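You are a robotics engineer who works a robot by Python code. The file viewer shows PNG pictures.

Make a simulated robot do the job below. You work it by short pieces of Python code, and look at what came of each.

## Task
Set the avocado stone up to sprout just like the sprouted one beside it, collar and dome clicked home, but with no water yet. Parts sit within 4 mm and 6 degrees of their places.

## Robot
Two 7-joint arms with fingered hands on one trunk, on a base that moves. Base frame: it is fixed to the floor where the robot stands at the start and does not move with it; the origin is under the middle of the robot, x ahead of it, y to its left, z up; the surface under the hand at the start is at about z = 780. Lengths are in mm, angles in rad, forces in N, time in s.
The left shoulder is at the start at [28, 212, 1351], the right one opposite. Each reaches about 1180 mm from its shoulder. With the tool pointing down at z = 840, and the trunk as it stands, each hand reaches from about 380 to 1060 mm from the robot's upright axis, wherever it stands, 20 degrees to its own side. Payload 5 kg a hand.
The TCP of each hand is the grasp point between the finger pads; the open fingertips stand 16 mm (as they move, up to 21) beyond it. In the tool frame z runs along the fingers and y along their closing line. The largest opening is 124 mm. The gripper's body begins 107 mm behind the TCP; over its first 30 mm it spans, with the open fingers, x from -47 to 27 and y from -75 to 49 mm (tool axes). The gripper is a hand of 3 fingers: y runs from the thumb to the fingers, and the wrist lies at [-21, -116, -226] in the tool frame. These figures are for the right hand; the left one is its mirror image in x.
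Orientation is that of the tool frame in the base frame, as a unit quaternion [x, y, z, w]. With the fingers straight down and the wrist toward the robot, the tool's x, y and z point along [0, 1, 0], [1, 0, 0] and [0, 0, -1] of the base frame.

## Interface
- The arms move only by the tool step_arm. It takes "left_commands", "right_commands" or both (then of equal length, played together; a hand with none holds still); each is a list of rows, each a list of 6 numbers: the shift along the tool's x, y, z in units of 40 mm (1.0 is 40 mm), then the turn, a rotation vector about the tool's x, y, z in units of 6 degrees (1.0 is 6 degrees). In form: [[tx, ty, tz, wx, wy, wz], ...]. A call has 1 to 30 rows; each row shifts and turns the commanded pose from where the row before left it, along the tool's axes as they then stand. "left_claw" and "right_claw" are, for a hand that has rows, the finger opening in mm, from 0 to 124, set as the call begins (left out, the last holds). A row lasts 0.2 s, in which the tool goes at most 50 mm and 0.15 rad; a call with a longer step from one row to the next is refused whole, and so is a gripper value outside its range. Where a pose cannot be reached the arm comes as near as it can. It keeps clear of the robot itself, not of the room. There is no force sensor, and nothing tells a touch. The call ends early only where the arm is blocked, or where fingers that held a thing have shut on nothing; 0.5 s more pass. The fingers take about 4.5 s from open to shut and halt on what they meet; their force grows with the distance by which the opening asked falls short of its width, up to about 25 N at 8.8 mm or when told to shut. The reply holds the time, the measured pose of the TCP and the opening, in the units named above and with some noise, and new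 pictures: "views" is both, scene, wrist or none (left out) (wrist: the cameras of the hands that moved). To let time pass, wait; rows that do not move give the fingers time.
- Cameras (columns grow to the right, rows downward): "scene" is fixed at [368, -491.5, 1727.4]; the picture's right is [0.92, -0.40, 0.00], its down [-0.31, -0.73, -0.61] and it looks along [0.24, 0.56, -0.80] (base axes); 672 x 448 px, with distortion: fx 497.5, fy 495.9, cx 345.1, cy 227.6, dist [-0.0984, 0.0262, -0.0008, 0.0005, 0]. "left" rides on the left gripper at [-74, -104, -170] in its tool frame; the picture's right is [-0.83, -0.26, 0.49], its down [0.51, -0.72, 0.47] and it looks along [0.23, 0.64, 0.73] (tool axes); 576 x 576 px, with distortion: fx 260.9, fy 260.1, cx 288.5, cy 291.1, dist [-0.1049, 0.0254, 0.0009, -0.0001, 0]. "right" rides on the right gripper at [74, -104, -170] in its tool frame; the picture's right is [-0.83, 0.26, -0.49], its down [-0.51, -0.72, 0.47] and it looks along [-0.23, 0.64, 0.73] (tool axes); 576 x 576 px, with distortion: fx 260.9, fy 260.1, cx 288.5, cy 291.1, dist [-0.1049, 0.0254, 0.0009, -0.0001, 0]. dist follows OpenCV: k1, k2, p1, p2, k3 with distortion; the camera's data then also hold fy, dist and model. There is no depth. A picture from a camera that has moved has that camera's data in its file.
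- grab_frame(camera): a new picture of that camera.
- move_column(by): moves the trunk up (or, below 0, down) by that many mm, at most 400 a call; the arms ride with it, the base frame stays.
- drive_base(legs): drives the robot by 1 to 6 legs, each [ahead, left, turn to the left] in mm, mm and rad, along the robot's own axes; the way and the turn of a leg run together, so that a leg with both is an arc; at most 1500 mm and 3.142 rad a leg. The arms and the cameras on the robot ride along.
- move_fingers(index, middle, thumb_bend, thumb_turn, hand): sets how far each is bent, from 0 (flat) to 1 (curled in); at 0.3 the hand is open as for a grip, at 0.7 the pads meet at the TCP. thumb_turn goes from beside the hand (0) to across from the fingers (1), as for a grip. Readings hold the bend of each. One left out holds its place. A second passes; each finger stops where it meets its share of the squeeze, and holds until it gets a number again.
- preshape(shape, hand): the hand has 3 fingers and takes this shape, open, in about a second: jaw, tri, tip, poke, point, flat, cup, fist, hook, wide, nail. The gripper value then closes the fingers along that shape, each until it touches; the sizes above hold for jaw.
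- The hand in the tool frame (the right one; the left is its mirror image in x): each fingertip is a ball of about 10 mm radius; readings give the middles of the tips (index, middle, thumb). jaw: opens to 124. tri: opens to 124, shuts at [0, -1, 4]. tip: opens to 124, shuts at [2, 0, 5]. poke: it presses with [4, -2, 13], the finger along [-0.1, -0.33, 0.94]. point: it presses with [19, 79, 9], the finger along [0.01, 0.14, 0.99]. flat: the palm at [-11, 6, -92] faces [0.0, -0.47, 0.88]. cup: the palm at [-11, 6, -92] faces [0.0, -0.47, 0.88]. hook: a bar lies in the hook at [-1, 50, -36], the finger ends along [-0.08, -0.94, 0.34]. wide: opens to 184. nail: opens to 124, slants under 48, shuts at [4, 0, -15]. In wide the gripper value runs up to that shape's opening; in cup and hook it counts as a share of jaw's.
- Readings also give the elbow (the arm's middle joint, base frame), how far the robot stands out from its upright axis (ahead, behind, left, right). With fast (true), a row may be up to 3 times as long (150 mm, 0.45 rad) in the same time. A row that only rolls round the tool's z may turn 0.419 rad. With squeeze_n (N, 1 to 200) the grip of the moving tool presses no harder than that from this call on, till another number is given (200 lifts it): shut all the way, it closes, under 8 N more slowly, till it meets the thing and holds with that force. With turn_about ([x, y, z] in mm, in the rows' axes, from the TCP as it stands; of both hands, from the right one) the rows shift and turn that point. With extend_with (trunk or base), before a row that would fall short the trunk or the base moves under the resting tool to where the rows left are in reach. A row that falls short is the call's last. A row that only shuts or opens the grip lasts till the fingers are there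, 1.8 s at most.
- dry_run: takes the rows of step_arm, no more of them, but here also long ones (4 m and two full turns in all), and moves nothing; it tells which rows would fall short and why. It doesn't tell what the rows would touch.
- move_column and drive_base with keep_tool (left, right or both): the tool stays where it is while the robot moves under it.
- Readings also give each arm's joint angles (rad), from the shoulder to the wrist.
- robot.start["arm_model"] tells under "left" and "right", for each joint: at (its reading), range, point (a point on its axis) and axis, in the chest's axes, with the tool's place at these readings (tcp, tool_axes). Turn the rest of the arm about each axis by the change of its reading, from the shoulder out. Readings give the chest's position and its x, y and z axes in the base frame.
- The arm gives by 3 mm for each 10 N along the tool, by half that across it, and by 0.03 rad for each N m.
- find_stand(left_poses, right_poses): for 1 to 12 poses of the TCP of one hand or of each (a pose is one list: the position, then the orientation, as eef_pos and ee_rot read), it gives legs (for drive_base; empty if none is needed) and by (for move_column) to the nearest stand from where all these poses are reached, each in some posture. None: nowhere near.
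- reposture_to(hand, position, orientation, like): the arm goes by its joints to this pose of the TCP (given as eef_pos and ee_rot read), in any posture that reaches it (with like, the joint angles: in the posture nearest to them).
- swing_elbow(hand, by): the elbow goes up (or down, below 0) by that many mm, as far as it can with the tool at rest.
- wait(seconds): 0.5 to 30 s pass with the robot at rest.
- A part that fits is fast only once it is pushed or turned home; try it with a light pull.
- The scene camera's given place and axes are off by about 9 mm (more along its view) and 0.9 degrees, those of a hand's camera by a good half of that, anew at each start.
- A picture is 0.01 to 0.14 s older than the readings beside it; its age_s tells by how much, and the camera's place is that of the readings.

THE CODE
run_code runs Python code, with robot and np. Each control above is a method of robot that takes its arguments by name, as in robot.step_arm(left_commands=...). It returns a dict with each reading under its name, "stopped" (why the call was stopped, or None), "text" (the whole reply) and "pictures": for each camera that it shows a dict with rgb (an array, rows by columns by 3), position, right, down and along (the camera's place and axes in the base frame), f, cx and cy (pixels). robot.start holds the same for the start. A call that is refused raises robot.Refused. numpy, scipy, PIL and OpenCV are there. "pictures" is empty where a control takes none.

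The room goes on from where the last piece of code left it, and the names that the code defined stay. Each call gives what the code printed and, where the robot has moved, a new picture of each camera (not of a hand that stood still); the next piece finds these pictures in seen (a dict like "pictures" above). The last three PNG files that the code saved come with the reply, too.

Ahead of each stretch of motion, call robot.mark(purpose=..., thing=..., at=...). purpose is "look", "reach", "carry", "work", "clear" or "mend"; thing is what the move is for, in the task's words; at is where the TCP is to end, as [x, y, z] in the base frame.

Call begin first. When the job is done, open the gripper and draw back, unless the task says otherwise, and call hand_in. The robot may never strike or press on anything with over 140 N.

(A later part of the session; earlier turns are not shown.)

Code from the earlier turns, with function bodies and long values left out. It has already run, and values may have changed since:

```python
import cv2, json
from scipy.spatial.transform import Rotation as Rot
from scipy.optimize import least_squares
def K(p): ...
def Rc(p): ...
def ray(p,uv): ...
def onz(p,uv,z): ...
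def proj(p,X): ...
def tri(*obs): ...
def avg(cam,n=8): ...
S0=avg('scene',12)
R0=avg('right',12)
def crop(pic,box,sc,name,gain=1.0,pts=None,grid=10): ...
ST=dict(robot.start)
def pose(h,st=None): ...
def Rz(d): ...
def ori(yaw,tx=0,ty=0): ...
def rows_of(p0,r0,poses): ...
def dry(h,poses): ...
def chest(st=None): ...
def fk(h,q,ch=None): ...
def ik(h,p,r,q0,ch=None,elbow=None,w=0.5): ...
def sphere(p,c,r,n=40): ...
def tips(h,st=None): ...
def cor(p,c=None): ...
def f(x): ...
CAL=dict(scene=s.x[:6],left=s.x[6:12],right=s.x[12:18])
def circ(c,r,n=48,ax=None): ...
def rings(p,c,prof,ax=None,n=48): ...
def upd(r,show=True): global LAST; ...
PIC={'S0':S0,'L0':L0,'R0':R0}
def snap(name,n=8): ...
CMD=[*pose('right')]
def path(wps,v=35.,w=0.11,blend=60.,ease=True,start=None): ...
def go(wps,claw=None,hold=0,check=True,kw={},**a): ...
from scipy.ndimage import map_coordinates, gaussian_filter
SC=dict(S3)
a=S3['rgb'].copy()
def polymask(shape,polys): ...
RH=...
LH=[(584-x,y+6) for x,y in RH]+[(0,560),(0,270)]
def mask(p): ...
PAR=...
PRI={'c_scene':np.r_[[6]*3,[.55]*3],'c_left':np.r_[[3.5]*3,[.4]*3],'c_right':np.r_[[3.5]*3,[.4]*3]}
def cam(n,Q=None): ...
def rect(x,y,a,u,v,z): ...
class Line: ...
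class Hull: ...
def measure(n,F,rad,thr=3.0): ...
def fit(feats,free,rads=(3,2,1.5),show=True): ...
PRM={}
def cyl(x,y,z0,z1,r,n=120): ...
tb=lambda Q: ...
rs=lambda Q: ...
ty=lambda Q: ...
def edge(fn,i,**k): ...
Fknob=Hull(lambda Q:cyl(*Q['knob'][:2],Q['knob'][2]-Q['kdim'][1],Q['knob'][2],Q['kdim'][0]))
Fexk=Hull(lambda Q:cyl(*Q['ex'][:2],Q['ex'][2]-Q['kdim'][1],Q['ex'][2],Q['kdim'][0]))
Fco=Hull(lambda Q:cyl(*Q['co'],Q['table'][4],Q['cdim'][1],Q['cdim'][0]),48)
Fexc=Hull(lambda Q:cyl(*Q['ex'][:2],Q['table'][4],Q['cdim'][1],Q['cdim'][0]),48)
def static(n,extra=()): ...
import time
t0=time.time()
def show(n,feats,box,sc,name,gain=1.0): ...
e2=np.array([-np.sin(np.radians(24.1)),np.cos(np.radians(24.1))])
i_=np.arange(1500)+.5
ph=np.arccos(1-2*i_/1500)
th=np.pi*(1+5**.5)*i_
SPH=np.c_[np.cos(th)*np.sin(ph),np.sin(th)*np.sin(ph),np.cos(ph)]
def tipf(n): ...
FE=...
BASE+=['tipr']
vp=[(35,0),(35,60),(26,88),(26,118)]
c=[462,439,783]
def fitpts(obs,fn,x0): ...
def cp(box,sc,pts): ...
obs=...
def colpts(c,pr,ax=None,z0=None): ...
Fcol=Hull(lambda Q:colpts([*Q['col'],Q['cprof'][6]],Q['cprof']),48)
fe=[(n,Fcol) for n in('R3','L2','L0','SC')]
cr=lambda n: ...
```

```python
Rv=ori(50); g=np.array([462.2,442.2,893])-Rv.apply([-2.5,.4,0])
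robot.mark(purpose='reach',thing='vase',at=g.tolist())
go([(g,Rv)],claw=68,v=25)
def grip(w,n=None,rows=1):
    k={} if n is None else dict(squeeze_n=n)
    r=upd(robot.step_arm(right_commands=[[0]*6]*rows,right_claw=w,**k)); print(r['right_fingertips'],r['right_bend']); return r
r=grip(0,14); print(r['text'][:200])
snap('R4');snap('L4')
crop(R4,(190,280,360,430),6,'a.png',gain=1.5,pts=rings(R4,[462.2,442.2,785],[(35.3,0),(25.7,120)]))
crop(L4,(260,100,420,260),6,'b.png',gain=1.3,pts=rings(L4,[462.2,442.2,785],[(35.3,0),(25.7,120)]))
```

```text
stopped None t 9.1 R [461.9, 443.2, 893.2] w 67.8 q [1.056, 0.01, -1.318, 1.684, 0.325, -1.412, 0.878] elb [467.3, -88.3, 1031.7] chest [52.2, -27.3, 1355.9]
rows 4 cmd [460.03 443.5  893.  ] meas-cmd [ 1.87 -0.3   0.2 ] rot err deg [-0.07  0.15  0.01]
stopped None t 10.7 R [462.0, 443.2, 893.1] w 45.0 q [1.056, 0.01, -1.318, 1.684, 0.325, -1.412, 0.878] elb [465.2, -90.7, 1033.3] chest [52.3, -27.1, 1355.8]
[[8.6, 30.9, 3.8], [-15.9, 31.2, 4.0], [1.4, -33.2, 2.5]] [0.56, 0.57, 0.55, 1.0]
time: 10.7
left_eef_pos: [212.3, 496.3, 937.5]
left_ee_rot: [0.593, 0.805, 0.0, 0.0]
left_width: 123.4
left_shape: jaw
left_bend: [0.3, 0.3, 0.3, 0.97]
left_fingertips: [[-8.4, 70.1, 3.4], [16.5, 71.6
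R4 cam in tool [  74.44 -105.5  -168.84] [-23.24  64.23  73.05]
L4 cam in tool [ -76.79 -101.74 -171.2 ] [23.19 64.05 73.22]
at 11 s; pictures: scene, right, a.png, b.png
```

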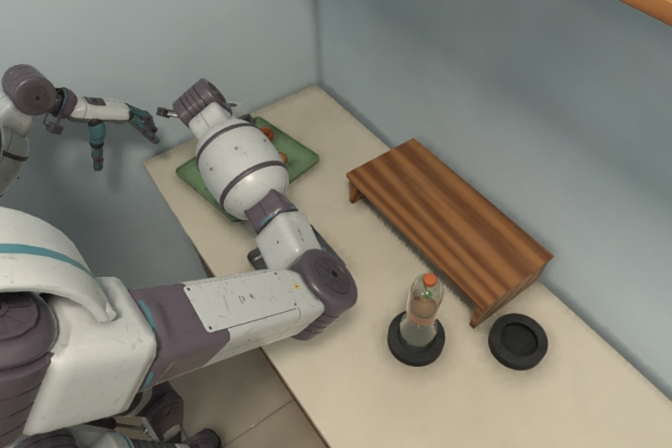

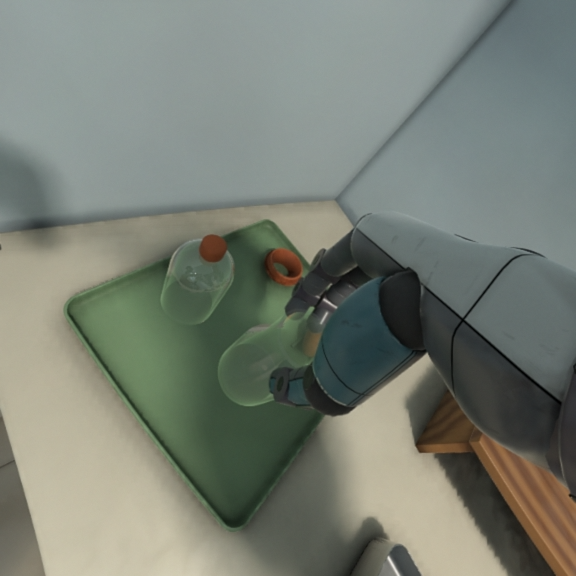

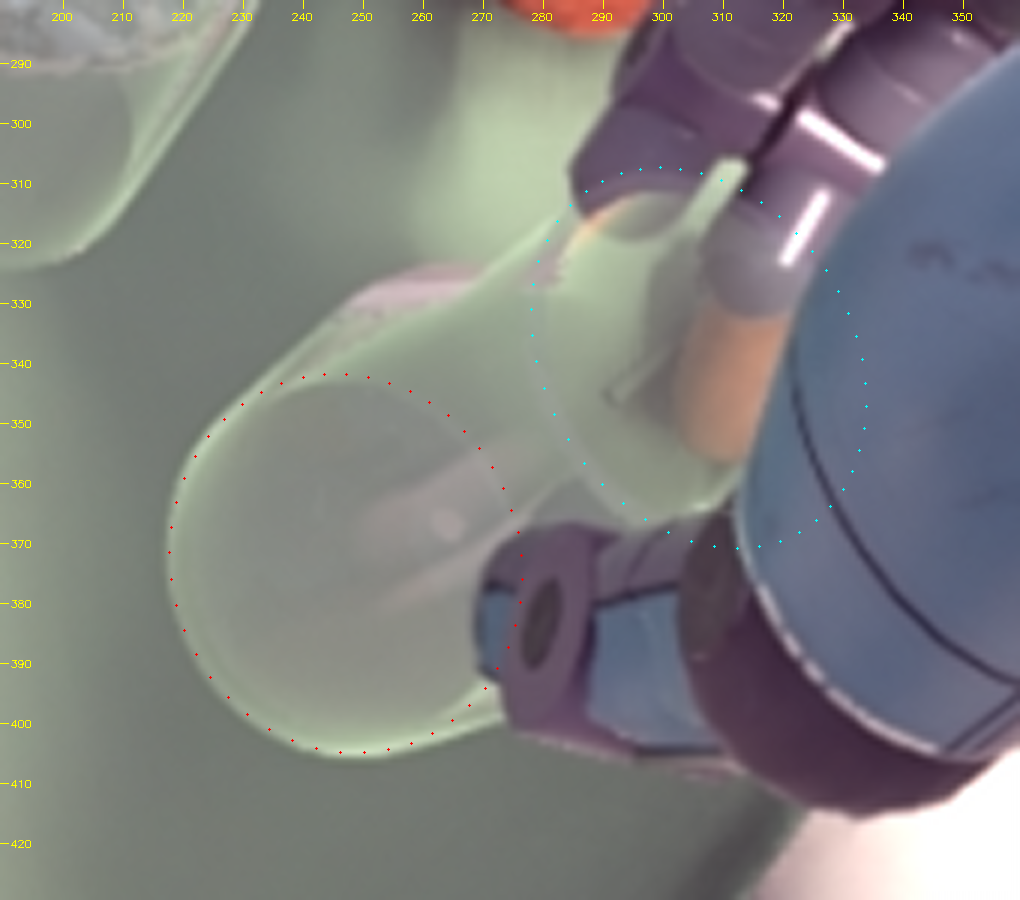

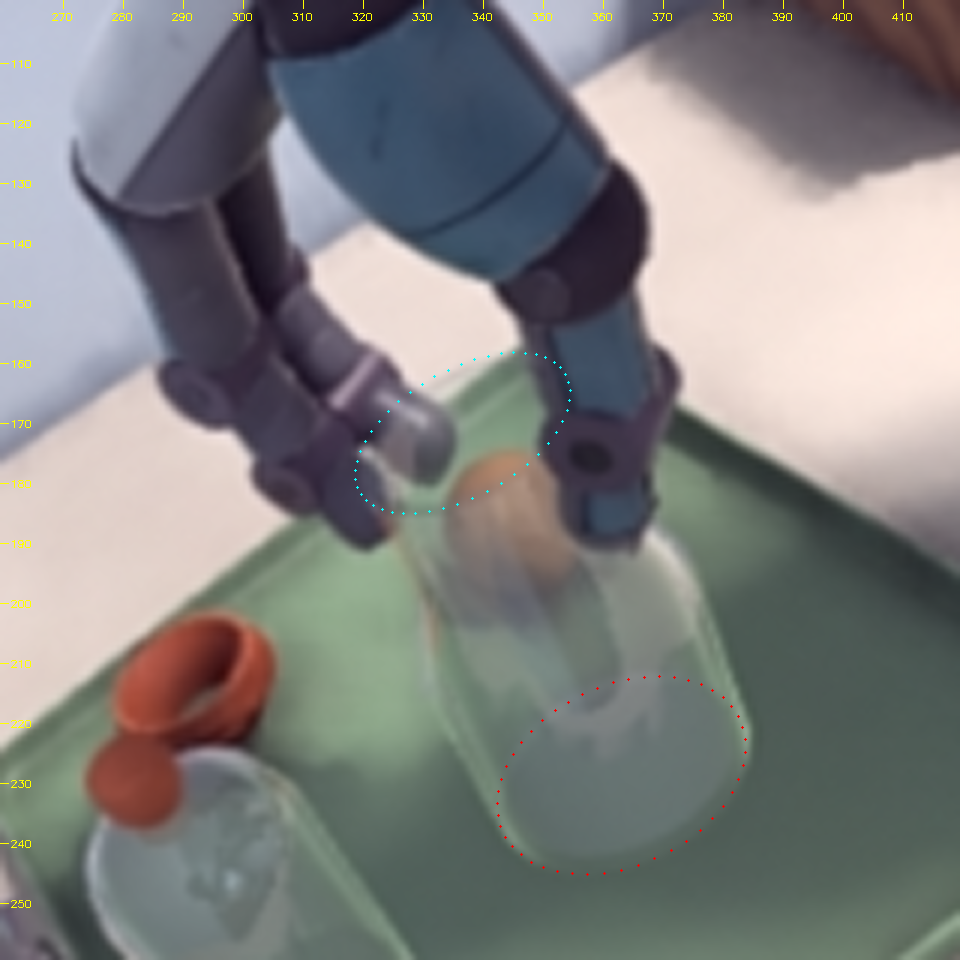

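```python
RCT=None
def toolpose(n):
    """TCP pose from the (less noisy) camera pose of picture n"""
    p=PIC[n]; R=Rot.from_matrix(Rc(p).T)*RCT.inv(); return p['position']-R.apply([73.6,-103.7,-169.6]),R
RCT=Rot.concatenate([pose('right',PIC[n]['st'])[1].inv()*Rot.from_matrix(Rc(PIC[n]).T) for n in('R0','R2','R3','R4')]).mean()
print(toolpose('R3')[0],toolpose('R4')[0])
nw=np.array([np.cos(np.radians(12.78)),np.sin(np.radians(12.78)),0])
for uv in((620,0),(671,26)):
    o,d=ray(cam('SC'),uv); print('shelf edge on wall',o+d*((tb(PAR)[1]+nw*15-o)@nw)/(d@nw))
P4,Q4=toolpose('R4'); vfoot=Q4.inv().apply(np.array([462.2,442.2,785])-P4); print(vfoot)
Rk=ori(25); hov=np.array([*PAR['co'],803.5+35])-Rk.apply(vfoot)
robot.mark(purpose='carry',thing='vase',at=(hov-[0,0,50]).tolist())
go([([460,443,1000],ori(50)),([800,70,1035],ori(33)),([hov[0],hov[1],1035],Rk),(hov,Rk)],v=38)
snap('R5');snap('S5');print(toolpose('R5')[0],ST['right_fingertips'])
P5,Q5=toolpose('R5')
crop(R5,(170,280,360,450),6,'a.png',gain=1.2,pts=rings(R5,P5+Q5.apply(vfoot),[(35.3,0),(25.7,120)])+rings(R5,[*PAR['co'],803.5],[(57.9,0),(37,0)]))
```

```text
[463.28 440.38 951.25] [460.35 442.57 892.5 ]
shelf edge on wall [ 975.74  -27.35 1392.38]
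shelf edge on wall [ 993.58 -106.01 1391.61]
[ -1.77   1.03 107.5 ]
stopped None t 16.8 R [844.6, -227.1, 947.6] w 43.7 q [0.834, 1.105, -0.691, 1.756, 0.953, -0.998, 0.4] elb [404.4, -576.7, 1170.6] chest [52.4, -27.2, 1355.8]
rows 28 cmd [ 844.09 -225.78  946.  ] meas-cmd [ 0.51 -1.32  1.6 ] rot err deg [-0.06 -0.1  -0.25]
R5 cam in tool [  74.22 -104.1  -169.94] [-23.26  64.03  73.21]
[ 843.85 -226.84  947.87] [[8.4, 30.0, 4.2], [-15.8, 31.1, 5.5], [1.4, -33.2, 2.5]]
at 17 s; pictures: scene, right, a.png
```

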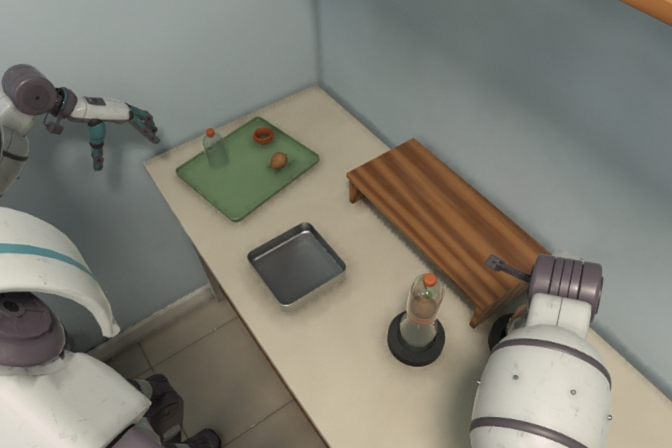

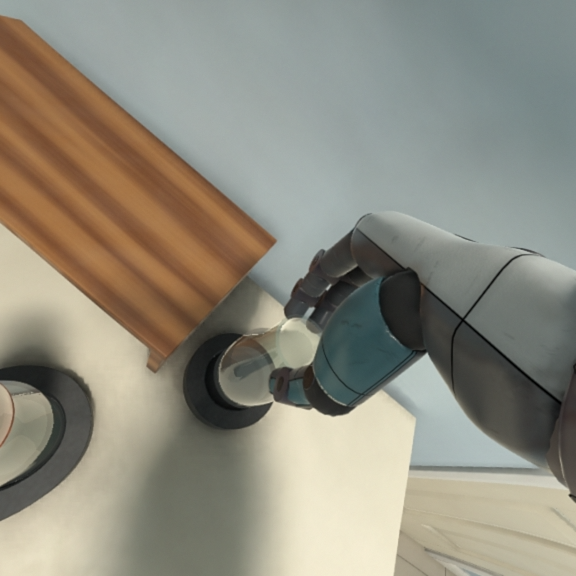

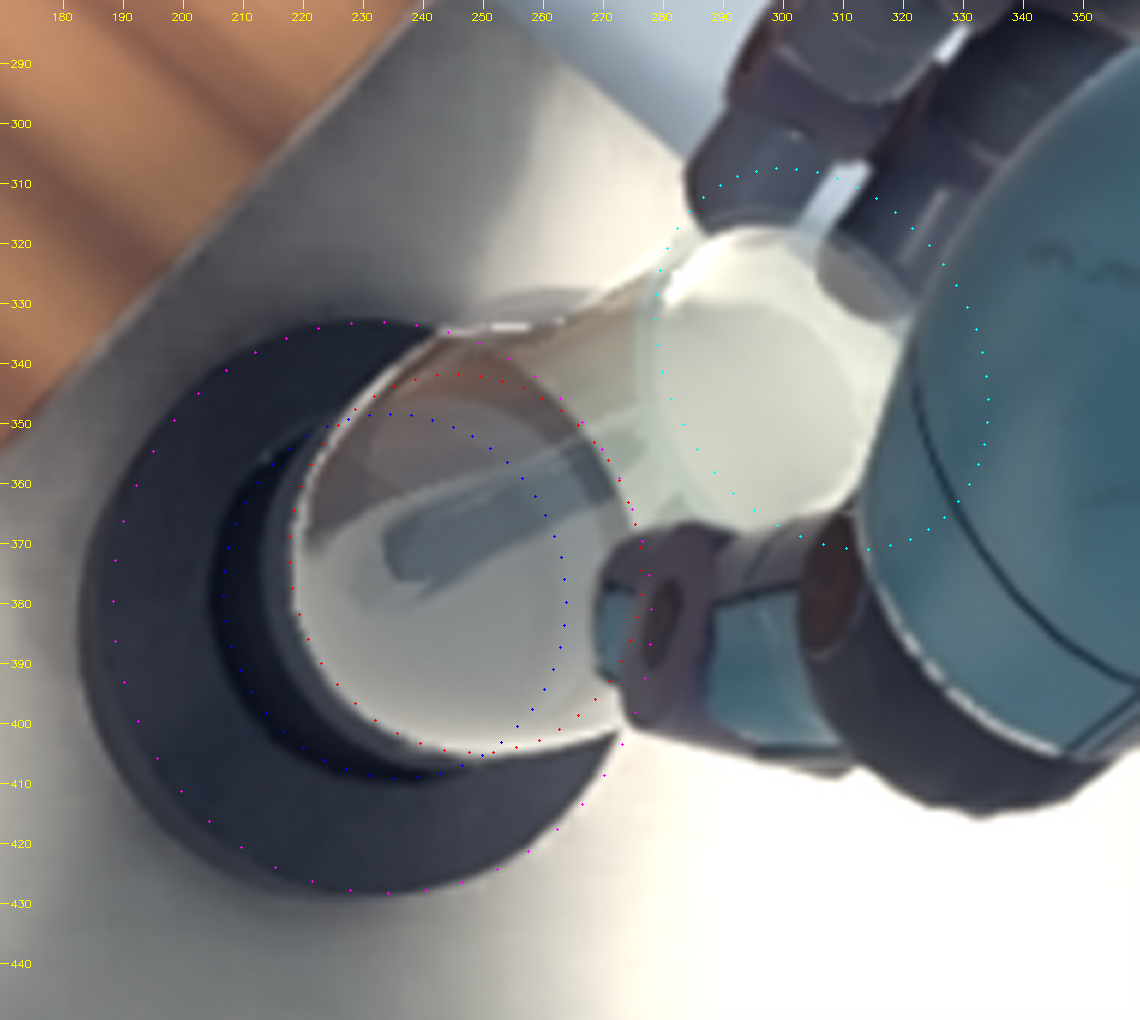

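```python
RH2=[(576,250),(480,232),(385,203),(350,220),(315,238),(280,305),(284,322),(312,336),(305,362),(268,364),(264,395),(275,408),(335,422),(425,365),(460,420),(576,510)]
VM=[(212,375),(225,342),(250,320),(285,310),(340,340),(280,405),(245,411),(220,398)]
for n in('R4','R5'): PIC[n]['mask']=polymask((576,576),[RH2,VM])
PAR['cdim2']=np.array([57.9]);
Fco.fn=lambda Q:np.r_[circ([*Q['co'],Q['table'][4]],Q['cdim2'][0],120),circ([*Q['co'],Q['cdim'][1]],Q['cdim'][0],120)]
Fexc.fn=lambda Q:np.r_[circ([*Q['ex'][:2],Q['table'][4]],Q['cdim2'][0],120),circ([*Q['ex'][:2],Q['cdim'][1]],Q['cdim'][0],120)]
Fpk=Hull(lambda Q:circ([*Q['co'],Q['cdim'][1]],Q['cdim'][2],120),48);Fpk.col=[.6,.6,.6];Fpk.thr=3
PRI['cdim']=np.array([9,9,3.]);PAR['cdim'][2]=38;BASE+=['cdim2']
FE+=static('R4',[Fknob,Fcol])+static('R5',[Fco,Fexc,Fpk])+[('SC',Fpk)]+fe;BASE+=['col','cprof']
ms=fit(FE,BASE+[k for k in PAR if k.startswith('d_')],(2.5,1.5))
crop(R5,(170,320,290,440),8,'a.png',gain=2.5,pts=[Fco.pts(PAR,cam('R5'))[0],Fpk.pts(PAR,cam('R5'))[0]])
q=dict(SC);q['rgb']=np.clip(SC['rgb']*3.2,0,255)
crop(q,(482,305,555,375),14,'b.png',pts=rings(SC,[*PAR['co'],PAR['cdim'][1]],[(PAR['cdim'][0],0),(PAR['cdim'][2],0),(PAR['cdim'][2],-10)]))
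```

```text
c_scene [-7.21 -4.12  2.34  0.29 -0.61  0.23] +- [1.33 1.15 1.29 0.04 0.05 0.04]
c_left [-4.69 -1.75  1.83 -0.22 -0.41 -0.28] +- [0.8  0.73 1.2  0.06 0.06 0.05]
c_right [-3.18 -1.77 -1.33 -0.82  0.17 -0.23] +- [0.73 0.7  1.17 0.05 0.06 0.05]
table [218.27 626.89  12.76 578.01 778.9 ] +- [0.92 0.85 0.06 0.83 1.28]
riser [681.18 272.78  12.74 206.68 449.69 877.85] +- [13.81  3.16  0.08 14.15  0.91  1.28]
tray [396.21 308.15  24.16 301.29 255.8  795.13] +- [0.84 0.52 0.07 0.56 0.47 1.26]
knob [414.71 537.88 892.32] +- [0.91 0.6  1.23]
kdim [10.34 11.07] +- [0.06 0.26]
ex [ 658.1  -133.96 1020.93] +- [0.87 0.48 1.2 ]
co [ 844.36 -226.43] +- [0.94 0.61]
cdim [ 58.03 803.02  37.81] +- [0.13 1.3  0.11]
tipr [9.53] +- [0.73]
cdim2 [57.88] +- [0.14]
col [553.54 570.03] +- [1.01 0.6 ]
cprof [ 19.86 785.84  29.37 795.14 799.28  25.92 807.78] +- [1.95 1.6  0.14 1.28 1.43 0.39 1.3 ]
d_L0 [ 0.09 -0.07 -0.24  0.02  0.03 -0.07] +- [0.32 0.33 0.34 0.05 0.04 0.04]
d_L1 [ 0.21 -0.18  0.09 -0.01  0.03  0.09] +- [0.33 0.32 0.35 0.04 0.04 0.04]
d_L2 [-0.36  0.24  0.18 -0.01 -0.07 -0.02] +- [0.33 0.34 0.36 0.04 0.04 0.04]
d_R0 [ 0.09 -0.13  0.1  -0.03 -0.03 -0.04] +- [0.33 0.32 0.28 0.04 0.05 0.04]
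d_R2 [-0.25 -0.14 -0.01 -0.   -0.03  0.04] +- [0.32 0.33 0.34 0.04 0.04 0.04]
d_R3 [-0.49  0.48 -0.03  0.02 -0.01 -0.03] +- [0.3  0.29 0.3  0.04 0.04 0.04]
d_R4 [ 0.19 -0.22 -0.09 -0.01  0.01 -0.01] +- [0.29 0.29 0.29 0.04 0.05 0.04]
d_R5 [ 0.42 -0.02  0.02  0.01  0.06  0.03] +- [0.34 0.37 0.34 0.05 0.05 0.04]
{'L0': (168, 0.09), 'L1': (101, 0.11), 'L2': (166, 0.12), 'R0': (119, 0.1), 'R2': (135, 0.11), 'R3': (159, 0.11), 'R4': (131, 0.11), 'R5': (84, 0.09), 'SC': (384, 0.1)}
at 17 s; pictures: a.png, b.png
```

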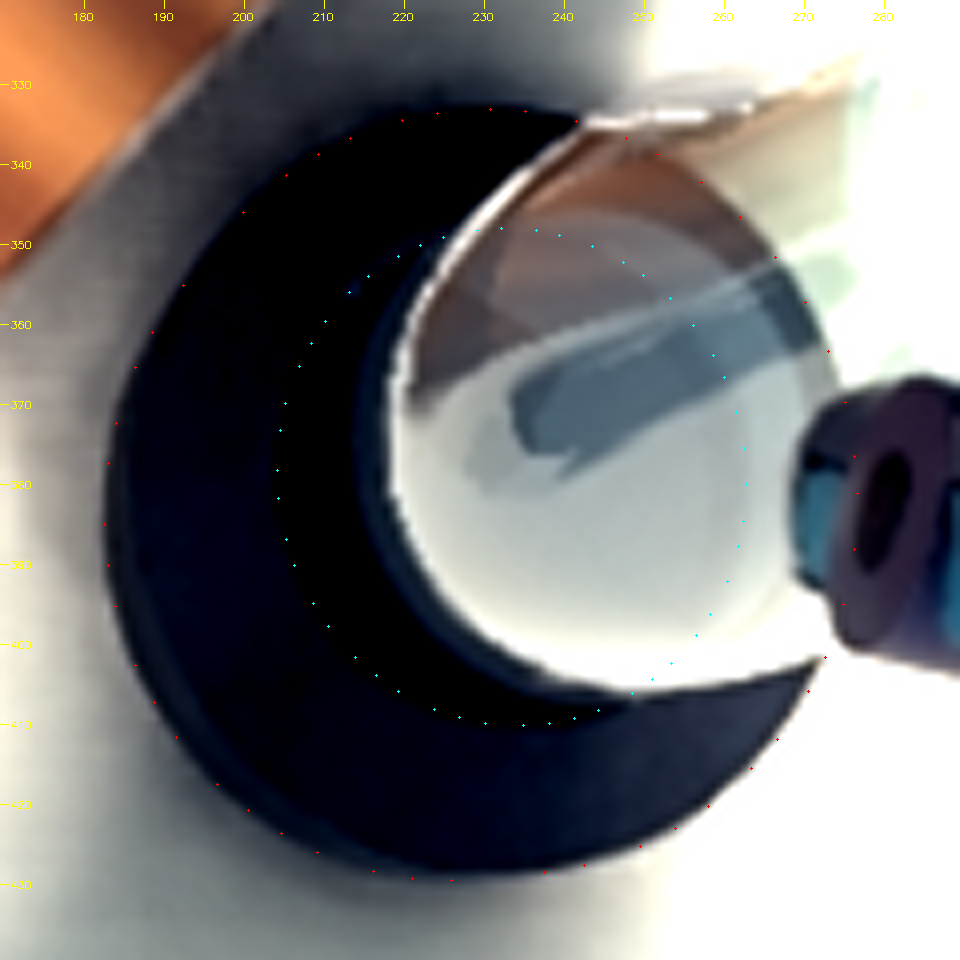

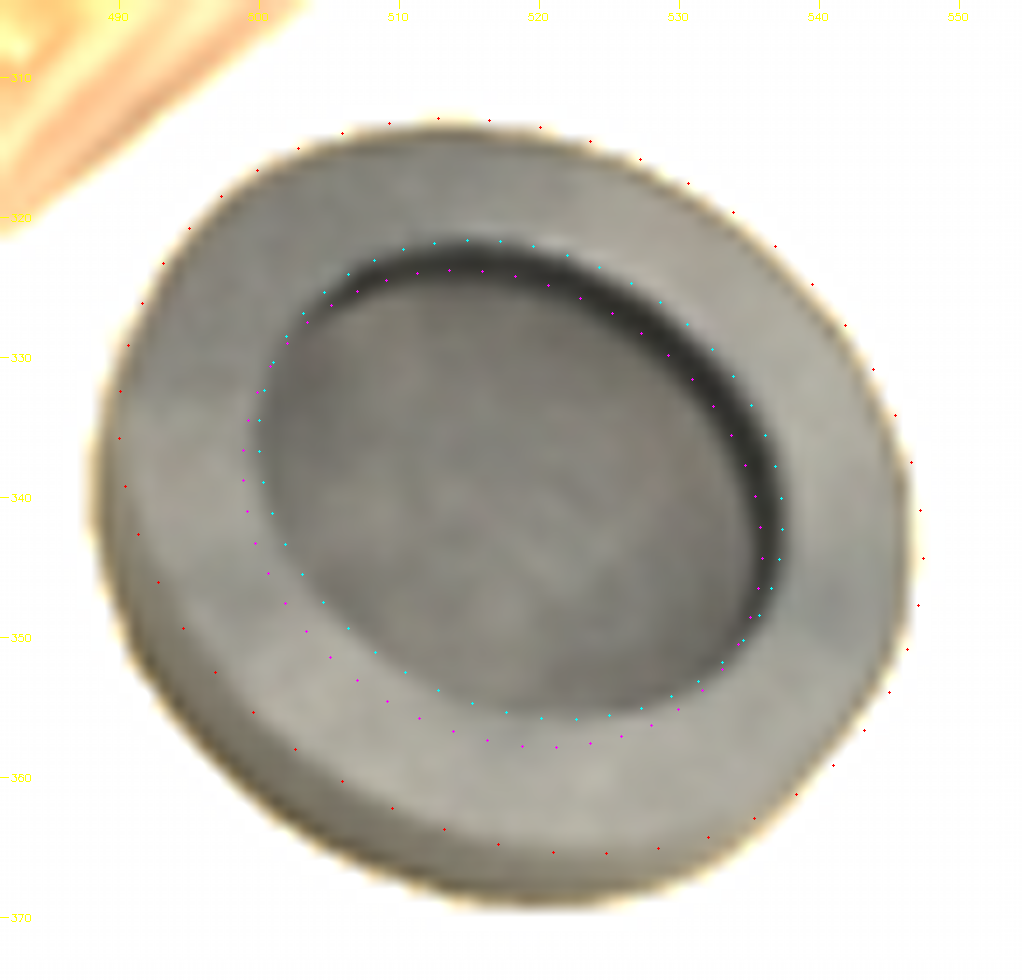

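```python
p=CMD[0]+[-.7,2.3,0]
robot.mark(purpose='carry',thing='vase',at=[p[0],p[1],897])
go([([p[0],p[1],925],Rk),([p[0],p[1],897],Rk)],v=14)
snap('R6');print(toolpose('R6')[0],ST['right_fingertips'])
P6,Q6=toolpose('R6')
crop(R6,(170,280,360,450),6,'a.png',gain=1.2,pts=rings(R6,P6+Q6.apply(vfoot),[(35.3,0),(25.7,120)])+rings(R6,[*PAR['co'],803],[(57.9,0),(37.8,0)]))
```

```text
stopped None t 18.5 R [842.7, -222.4, 905.6] w 42.5 q [0.789, 1.072, -0.705, 1.717, 0.904, -0.935, 0.4] elb [405.5, -570.4, 1153.0] chest [50.0, -27.4, 1357.3]
rows 6 cmd [ 843.39 -223.48  897.  ] meas-cmd [-0.69  1.08  8.6 ] rot err deg [ 0.07 -0.32 -0.25]
R6 cam in tool [  73.56 -102.71 -168.46] [-23.24  64.16  73.09]
[ 843.76 -221.98  904.56] [[8.1, 28.6, 4.8], [-14.9, 30.3, 5.0], [1.0, -34.6, 2.8]]
at 19 s; pictures: scene, right, a.png
```

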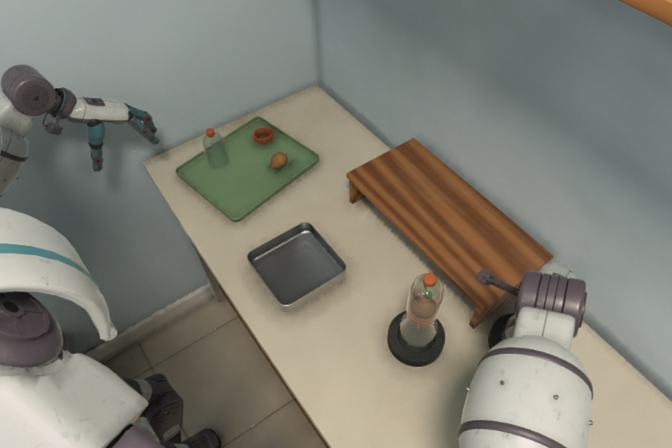

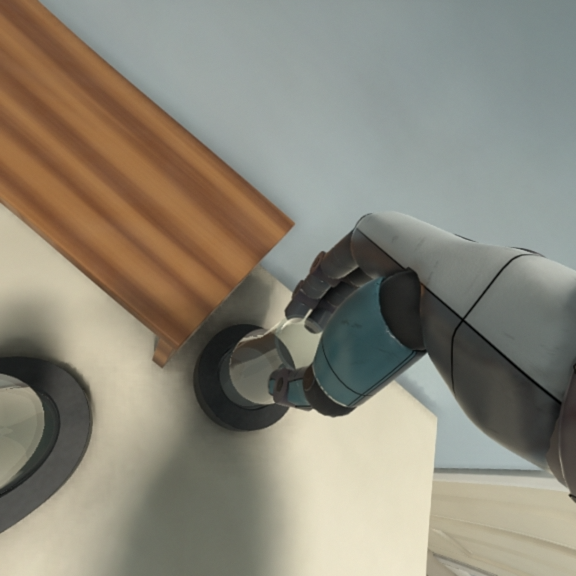

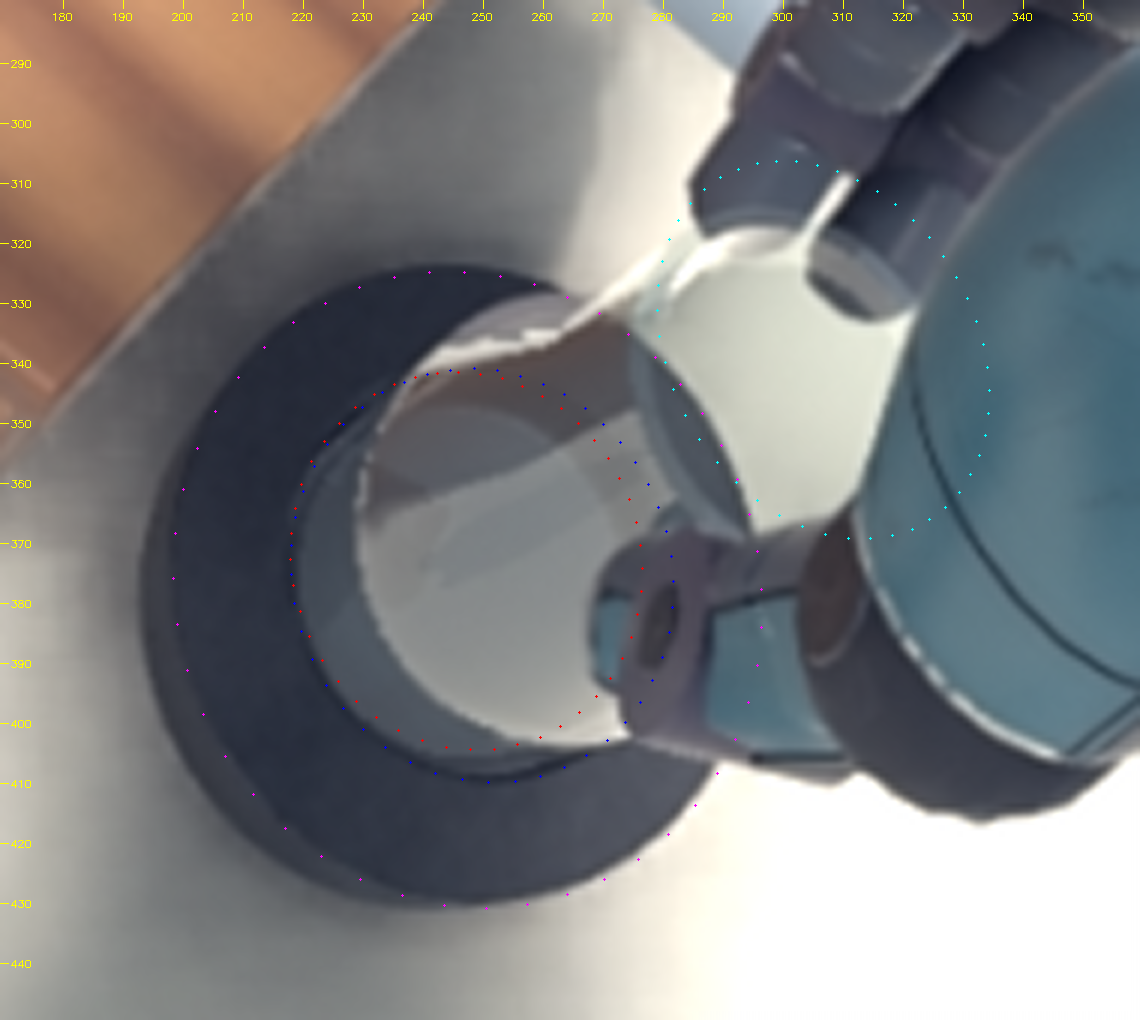

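```python
R6['mask']=polymask((576,576),[RH2,[(212,375),(225,342),(250,327),(285,310),(340,340),(280,403),(245,406),(220,398)]])
f6=static('R6',[Fco,Fexc]);fit(f6,['d_R6'],(2.5,1.5))
q=dict(R6);q['rgb']=np.clip(R6['rgb']*2.0,0,255)
crop(q,(205,325,295,420),11,'a.png')
pr=PAR['cprof']
def colr(n,c): return [proj(cam(n),a[::2]) for a in np.split(colpts(c,pr),4)]
crop(R0,(275,430,345,505),13,'b.png',pts=colr('R0',[*PAR['ex'][:2],921])[1:])
crop(SC,(395,280,450,355),13,'c.png',pts=colr('SC',[*PAR['ex'][:2],921])[1:])
```

```text
d_R6 [ 0.54  0.39 -0.54 -0.04  0.03 -0.  ] +- [0.23 0.26 0.21 0.04 0.04 0.03]
{'R6': (59, 0.08)}
at 19 s; pictures: a.png, b.png, c.png
```

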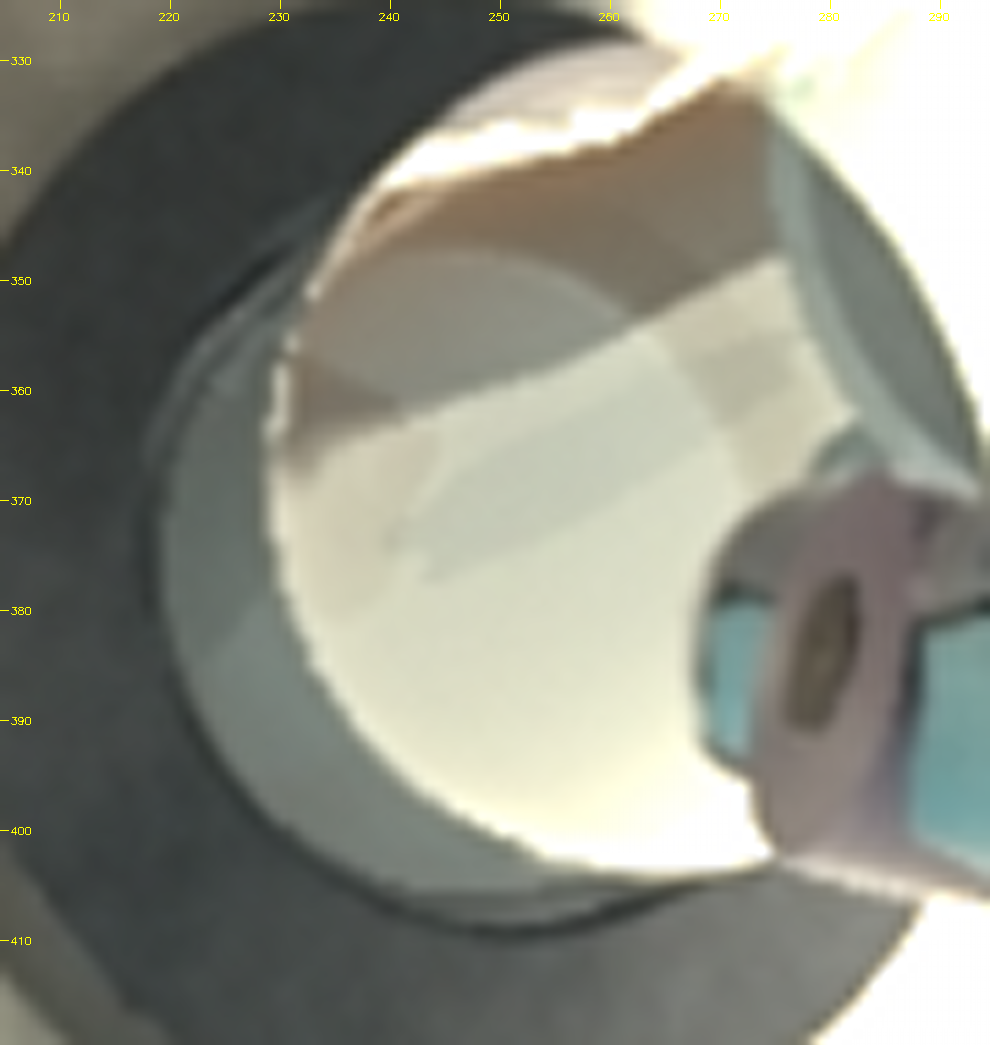

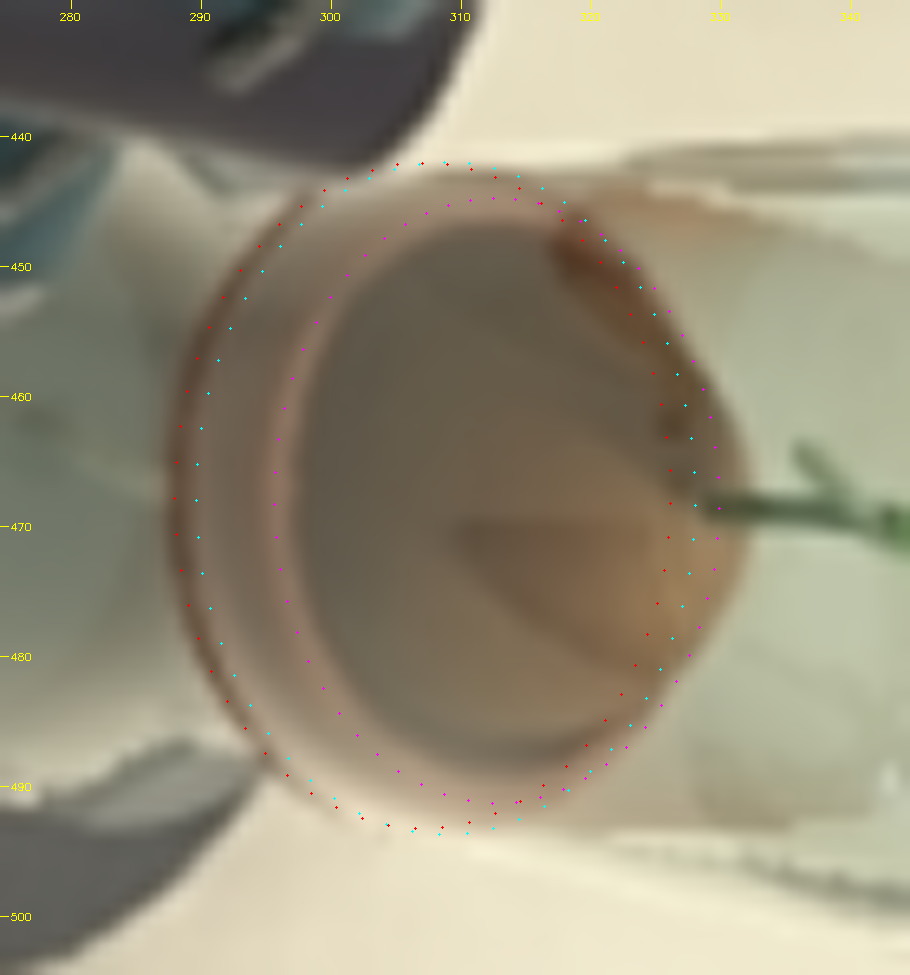

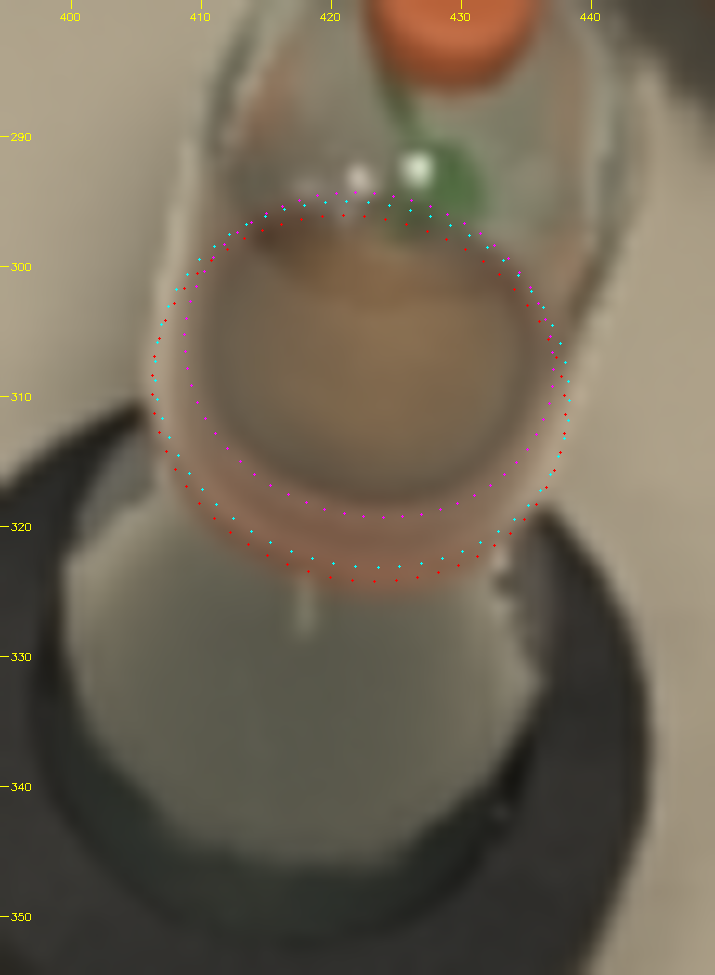

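```python
p=CMD[0]+[0,-2.2,6]
robot.mark(purpose='mend',thing='vase',at=p.tolist())
go([(p,Rk)],v=10)
snap('R7');print(toolpose('R7')[0],ST['right_fingertips'])
q=dict(R7);q['rgb']=np.clip(R7['rgb']*2.0,0,255)
crop(q,(205,325,295,420),11,'a.png')
```

```text
stopped None t 19.2 R [843.3, -224.1, 906.7] w 42.6 q [0.789, 1.079, -0.702, 1.724, 0.908, -0.939, 0.401] elb [401.7, -567.9, 1154.8] chest [52.7, -27.3, 1356.3]
rows 2 cmd [ 843.39 -225.68  903.  ] meas-cmd [-0.09  1.58  3.7 ] rot err deg [ 0.17 -0.38 -0.09]
R7 cam in tool [  73.15 -103.17 -169.96] [-23.52  63.87  73.26]
[ 843.68 -225.02  906.94] [[8.1, 28.6, 4.8], [-14.6, 31.2, 5.1], [1.0, -34.6, 2.8]]
at 19 s; pictures: scene, a.png
```

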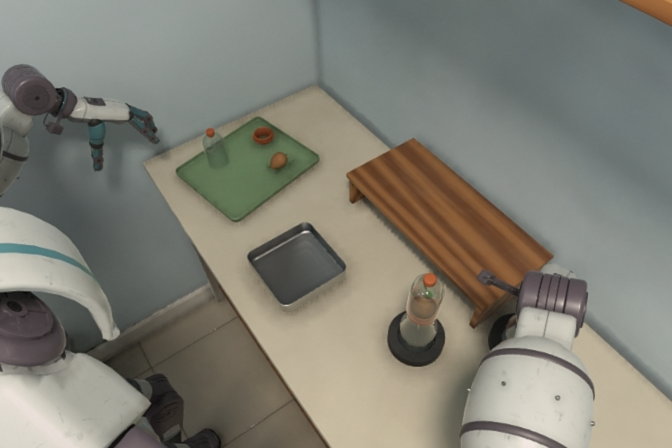

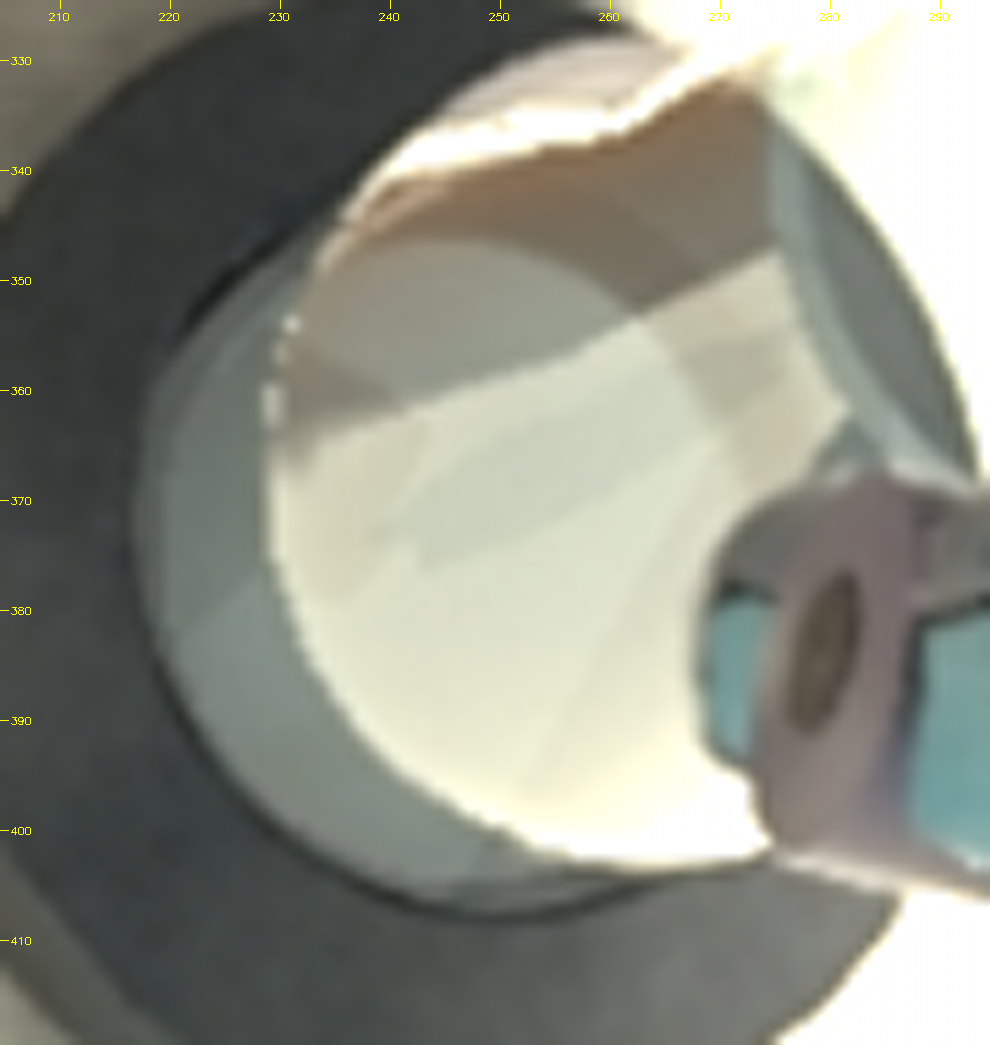

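```python
R7['mask']=R6['mask'];fit(static('R7',[Fco,Fexc]),['d_R7'],(2.5,1.5))
ims=[]
for n,fn in(('R5','a.png'),('R6','b.png'),('R7','c.png')):
    q=dict(PIC[n]);q['rgb']=np.clip((PIC[n]['rgb']-12)*3.5,0,255)
    P_,Q_=toolpose(n)
    crop(q,(198,325,295,420),11,fn,pts=[proj(cam(n),circ([*PAR['co'],803],37.8)),proj(cam(n),circ(P_+Q_.apply(vfoot),35.5))])
```

```text
d_R7 [-0.6   0.06  0.16 -0.03 -0.06 -0.01] +- [0.23 0.25 0.21 0.04 0.05 0.03]
{'R7': (62, 0.07)}
at 19 s; pictures: a.png, b.png, c.png
```

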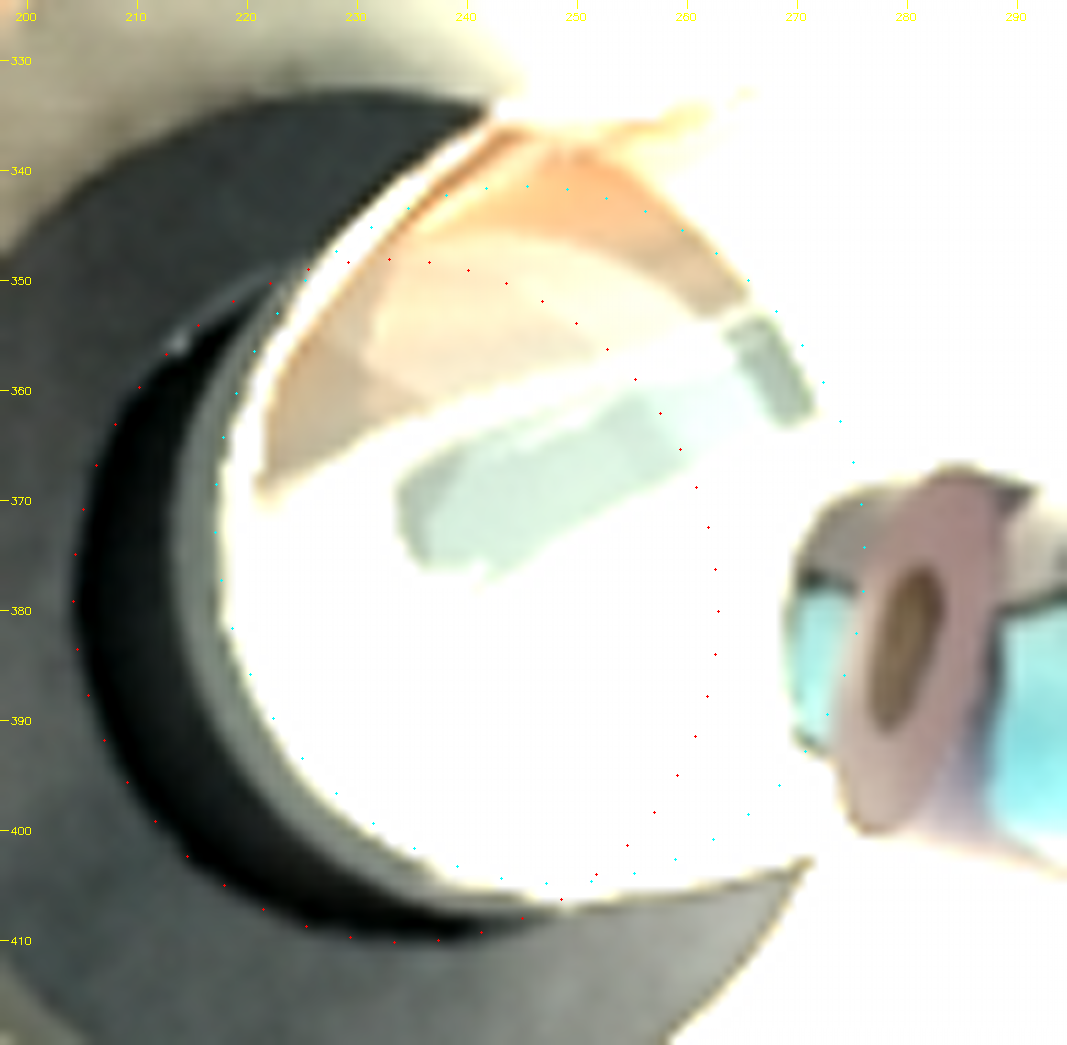

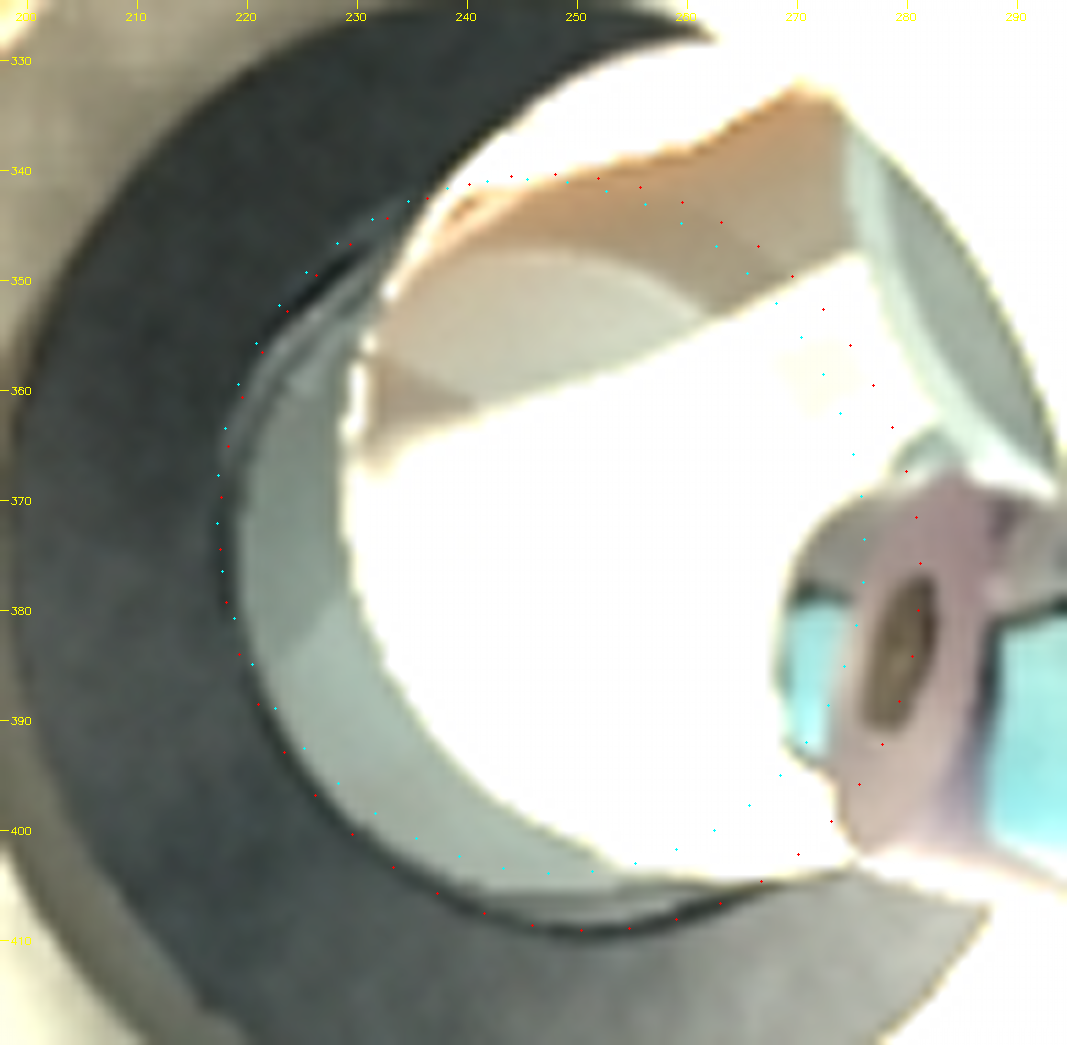

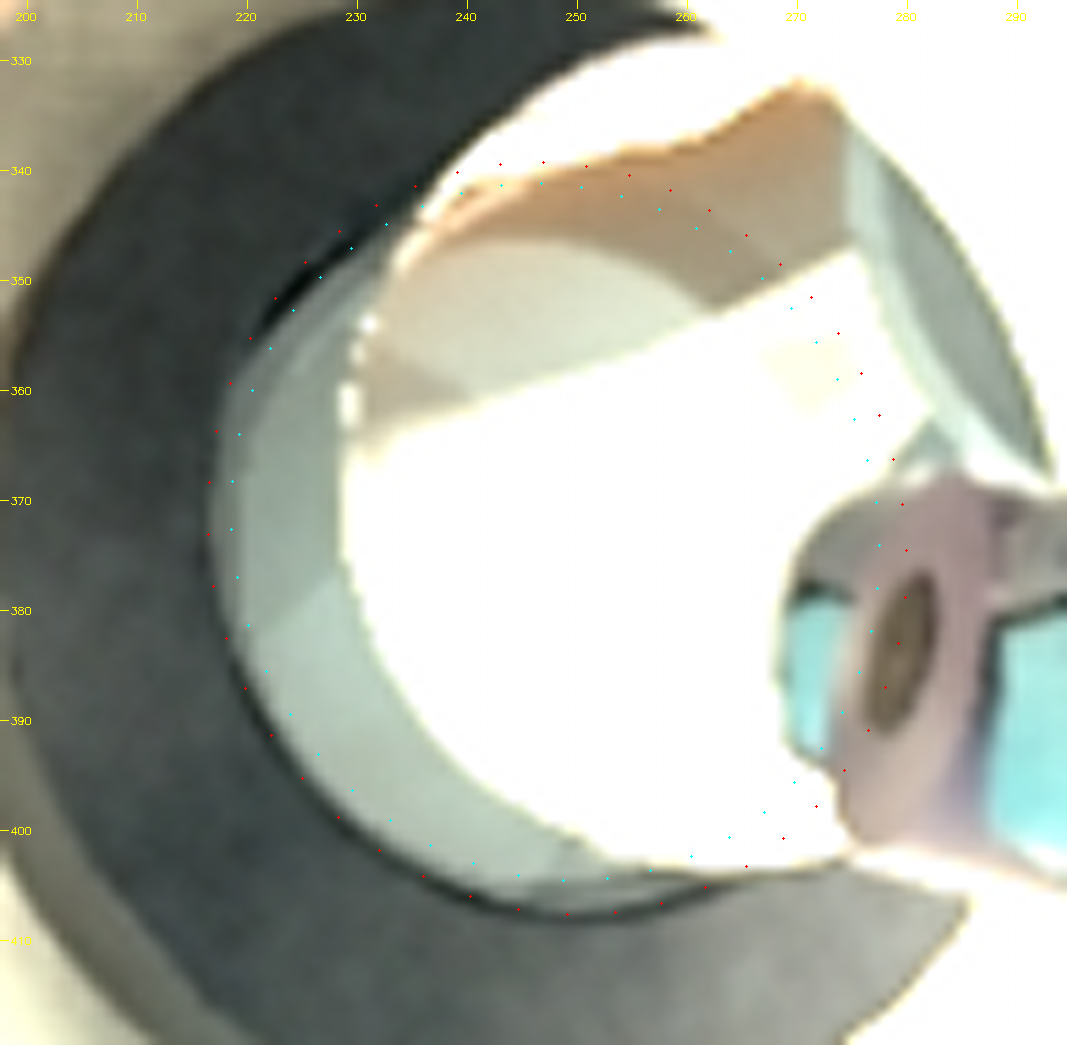

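```python
def vr(n,c): return [proj(cam(n),circ(np.array(c)+[0,0,h],r,72)) for r,h in((35.5,2),(33,6),(35.5,66),(25.7,122),(23.2,122))]
crop(R4,(208,295,335,415),8,'a.png',gain=2,pts=vr('R4',[461.9,441.9,783]))
crop(R6,(208,295,335,415),8,'b.png',gain=1.3,pts=vr('R6',[*PAR['co'],786]))
crop(R7,(208,295,335,415),8,'c.png',gain=1.3,pts=vr('R7',[*PAR['co'],786]))
```

```text
at 19 s; pictures: a.png, b.png, c.png
```

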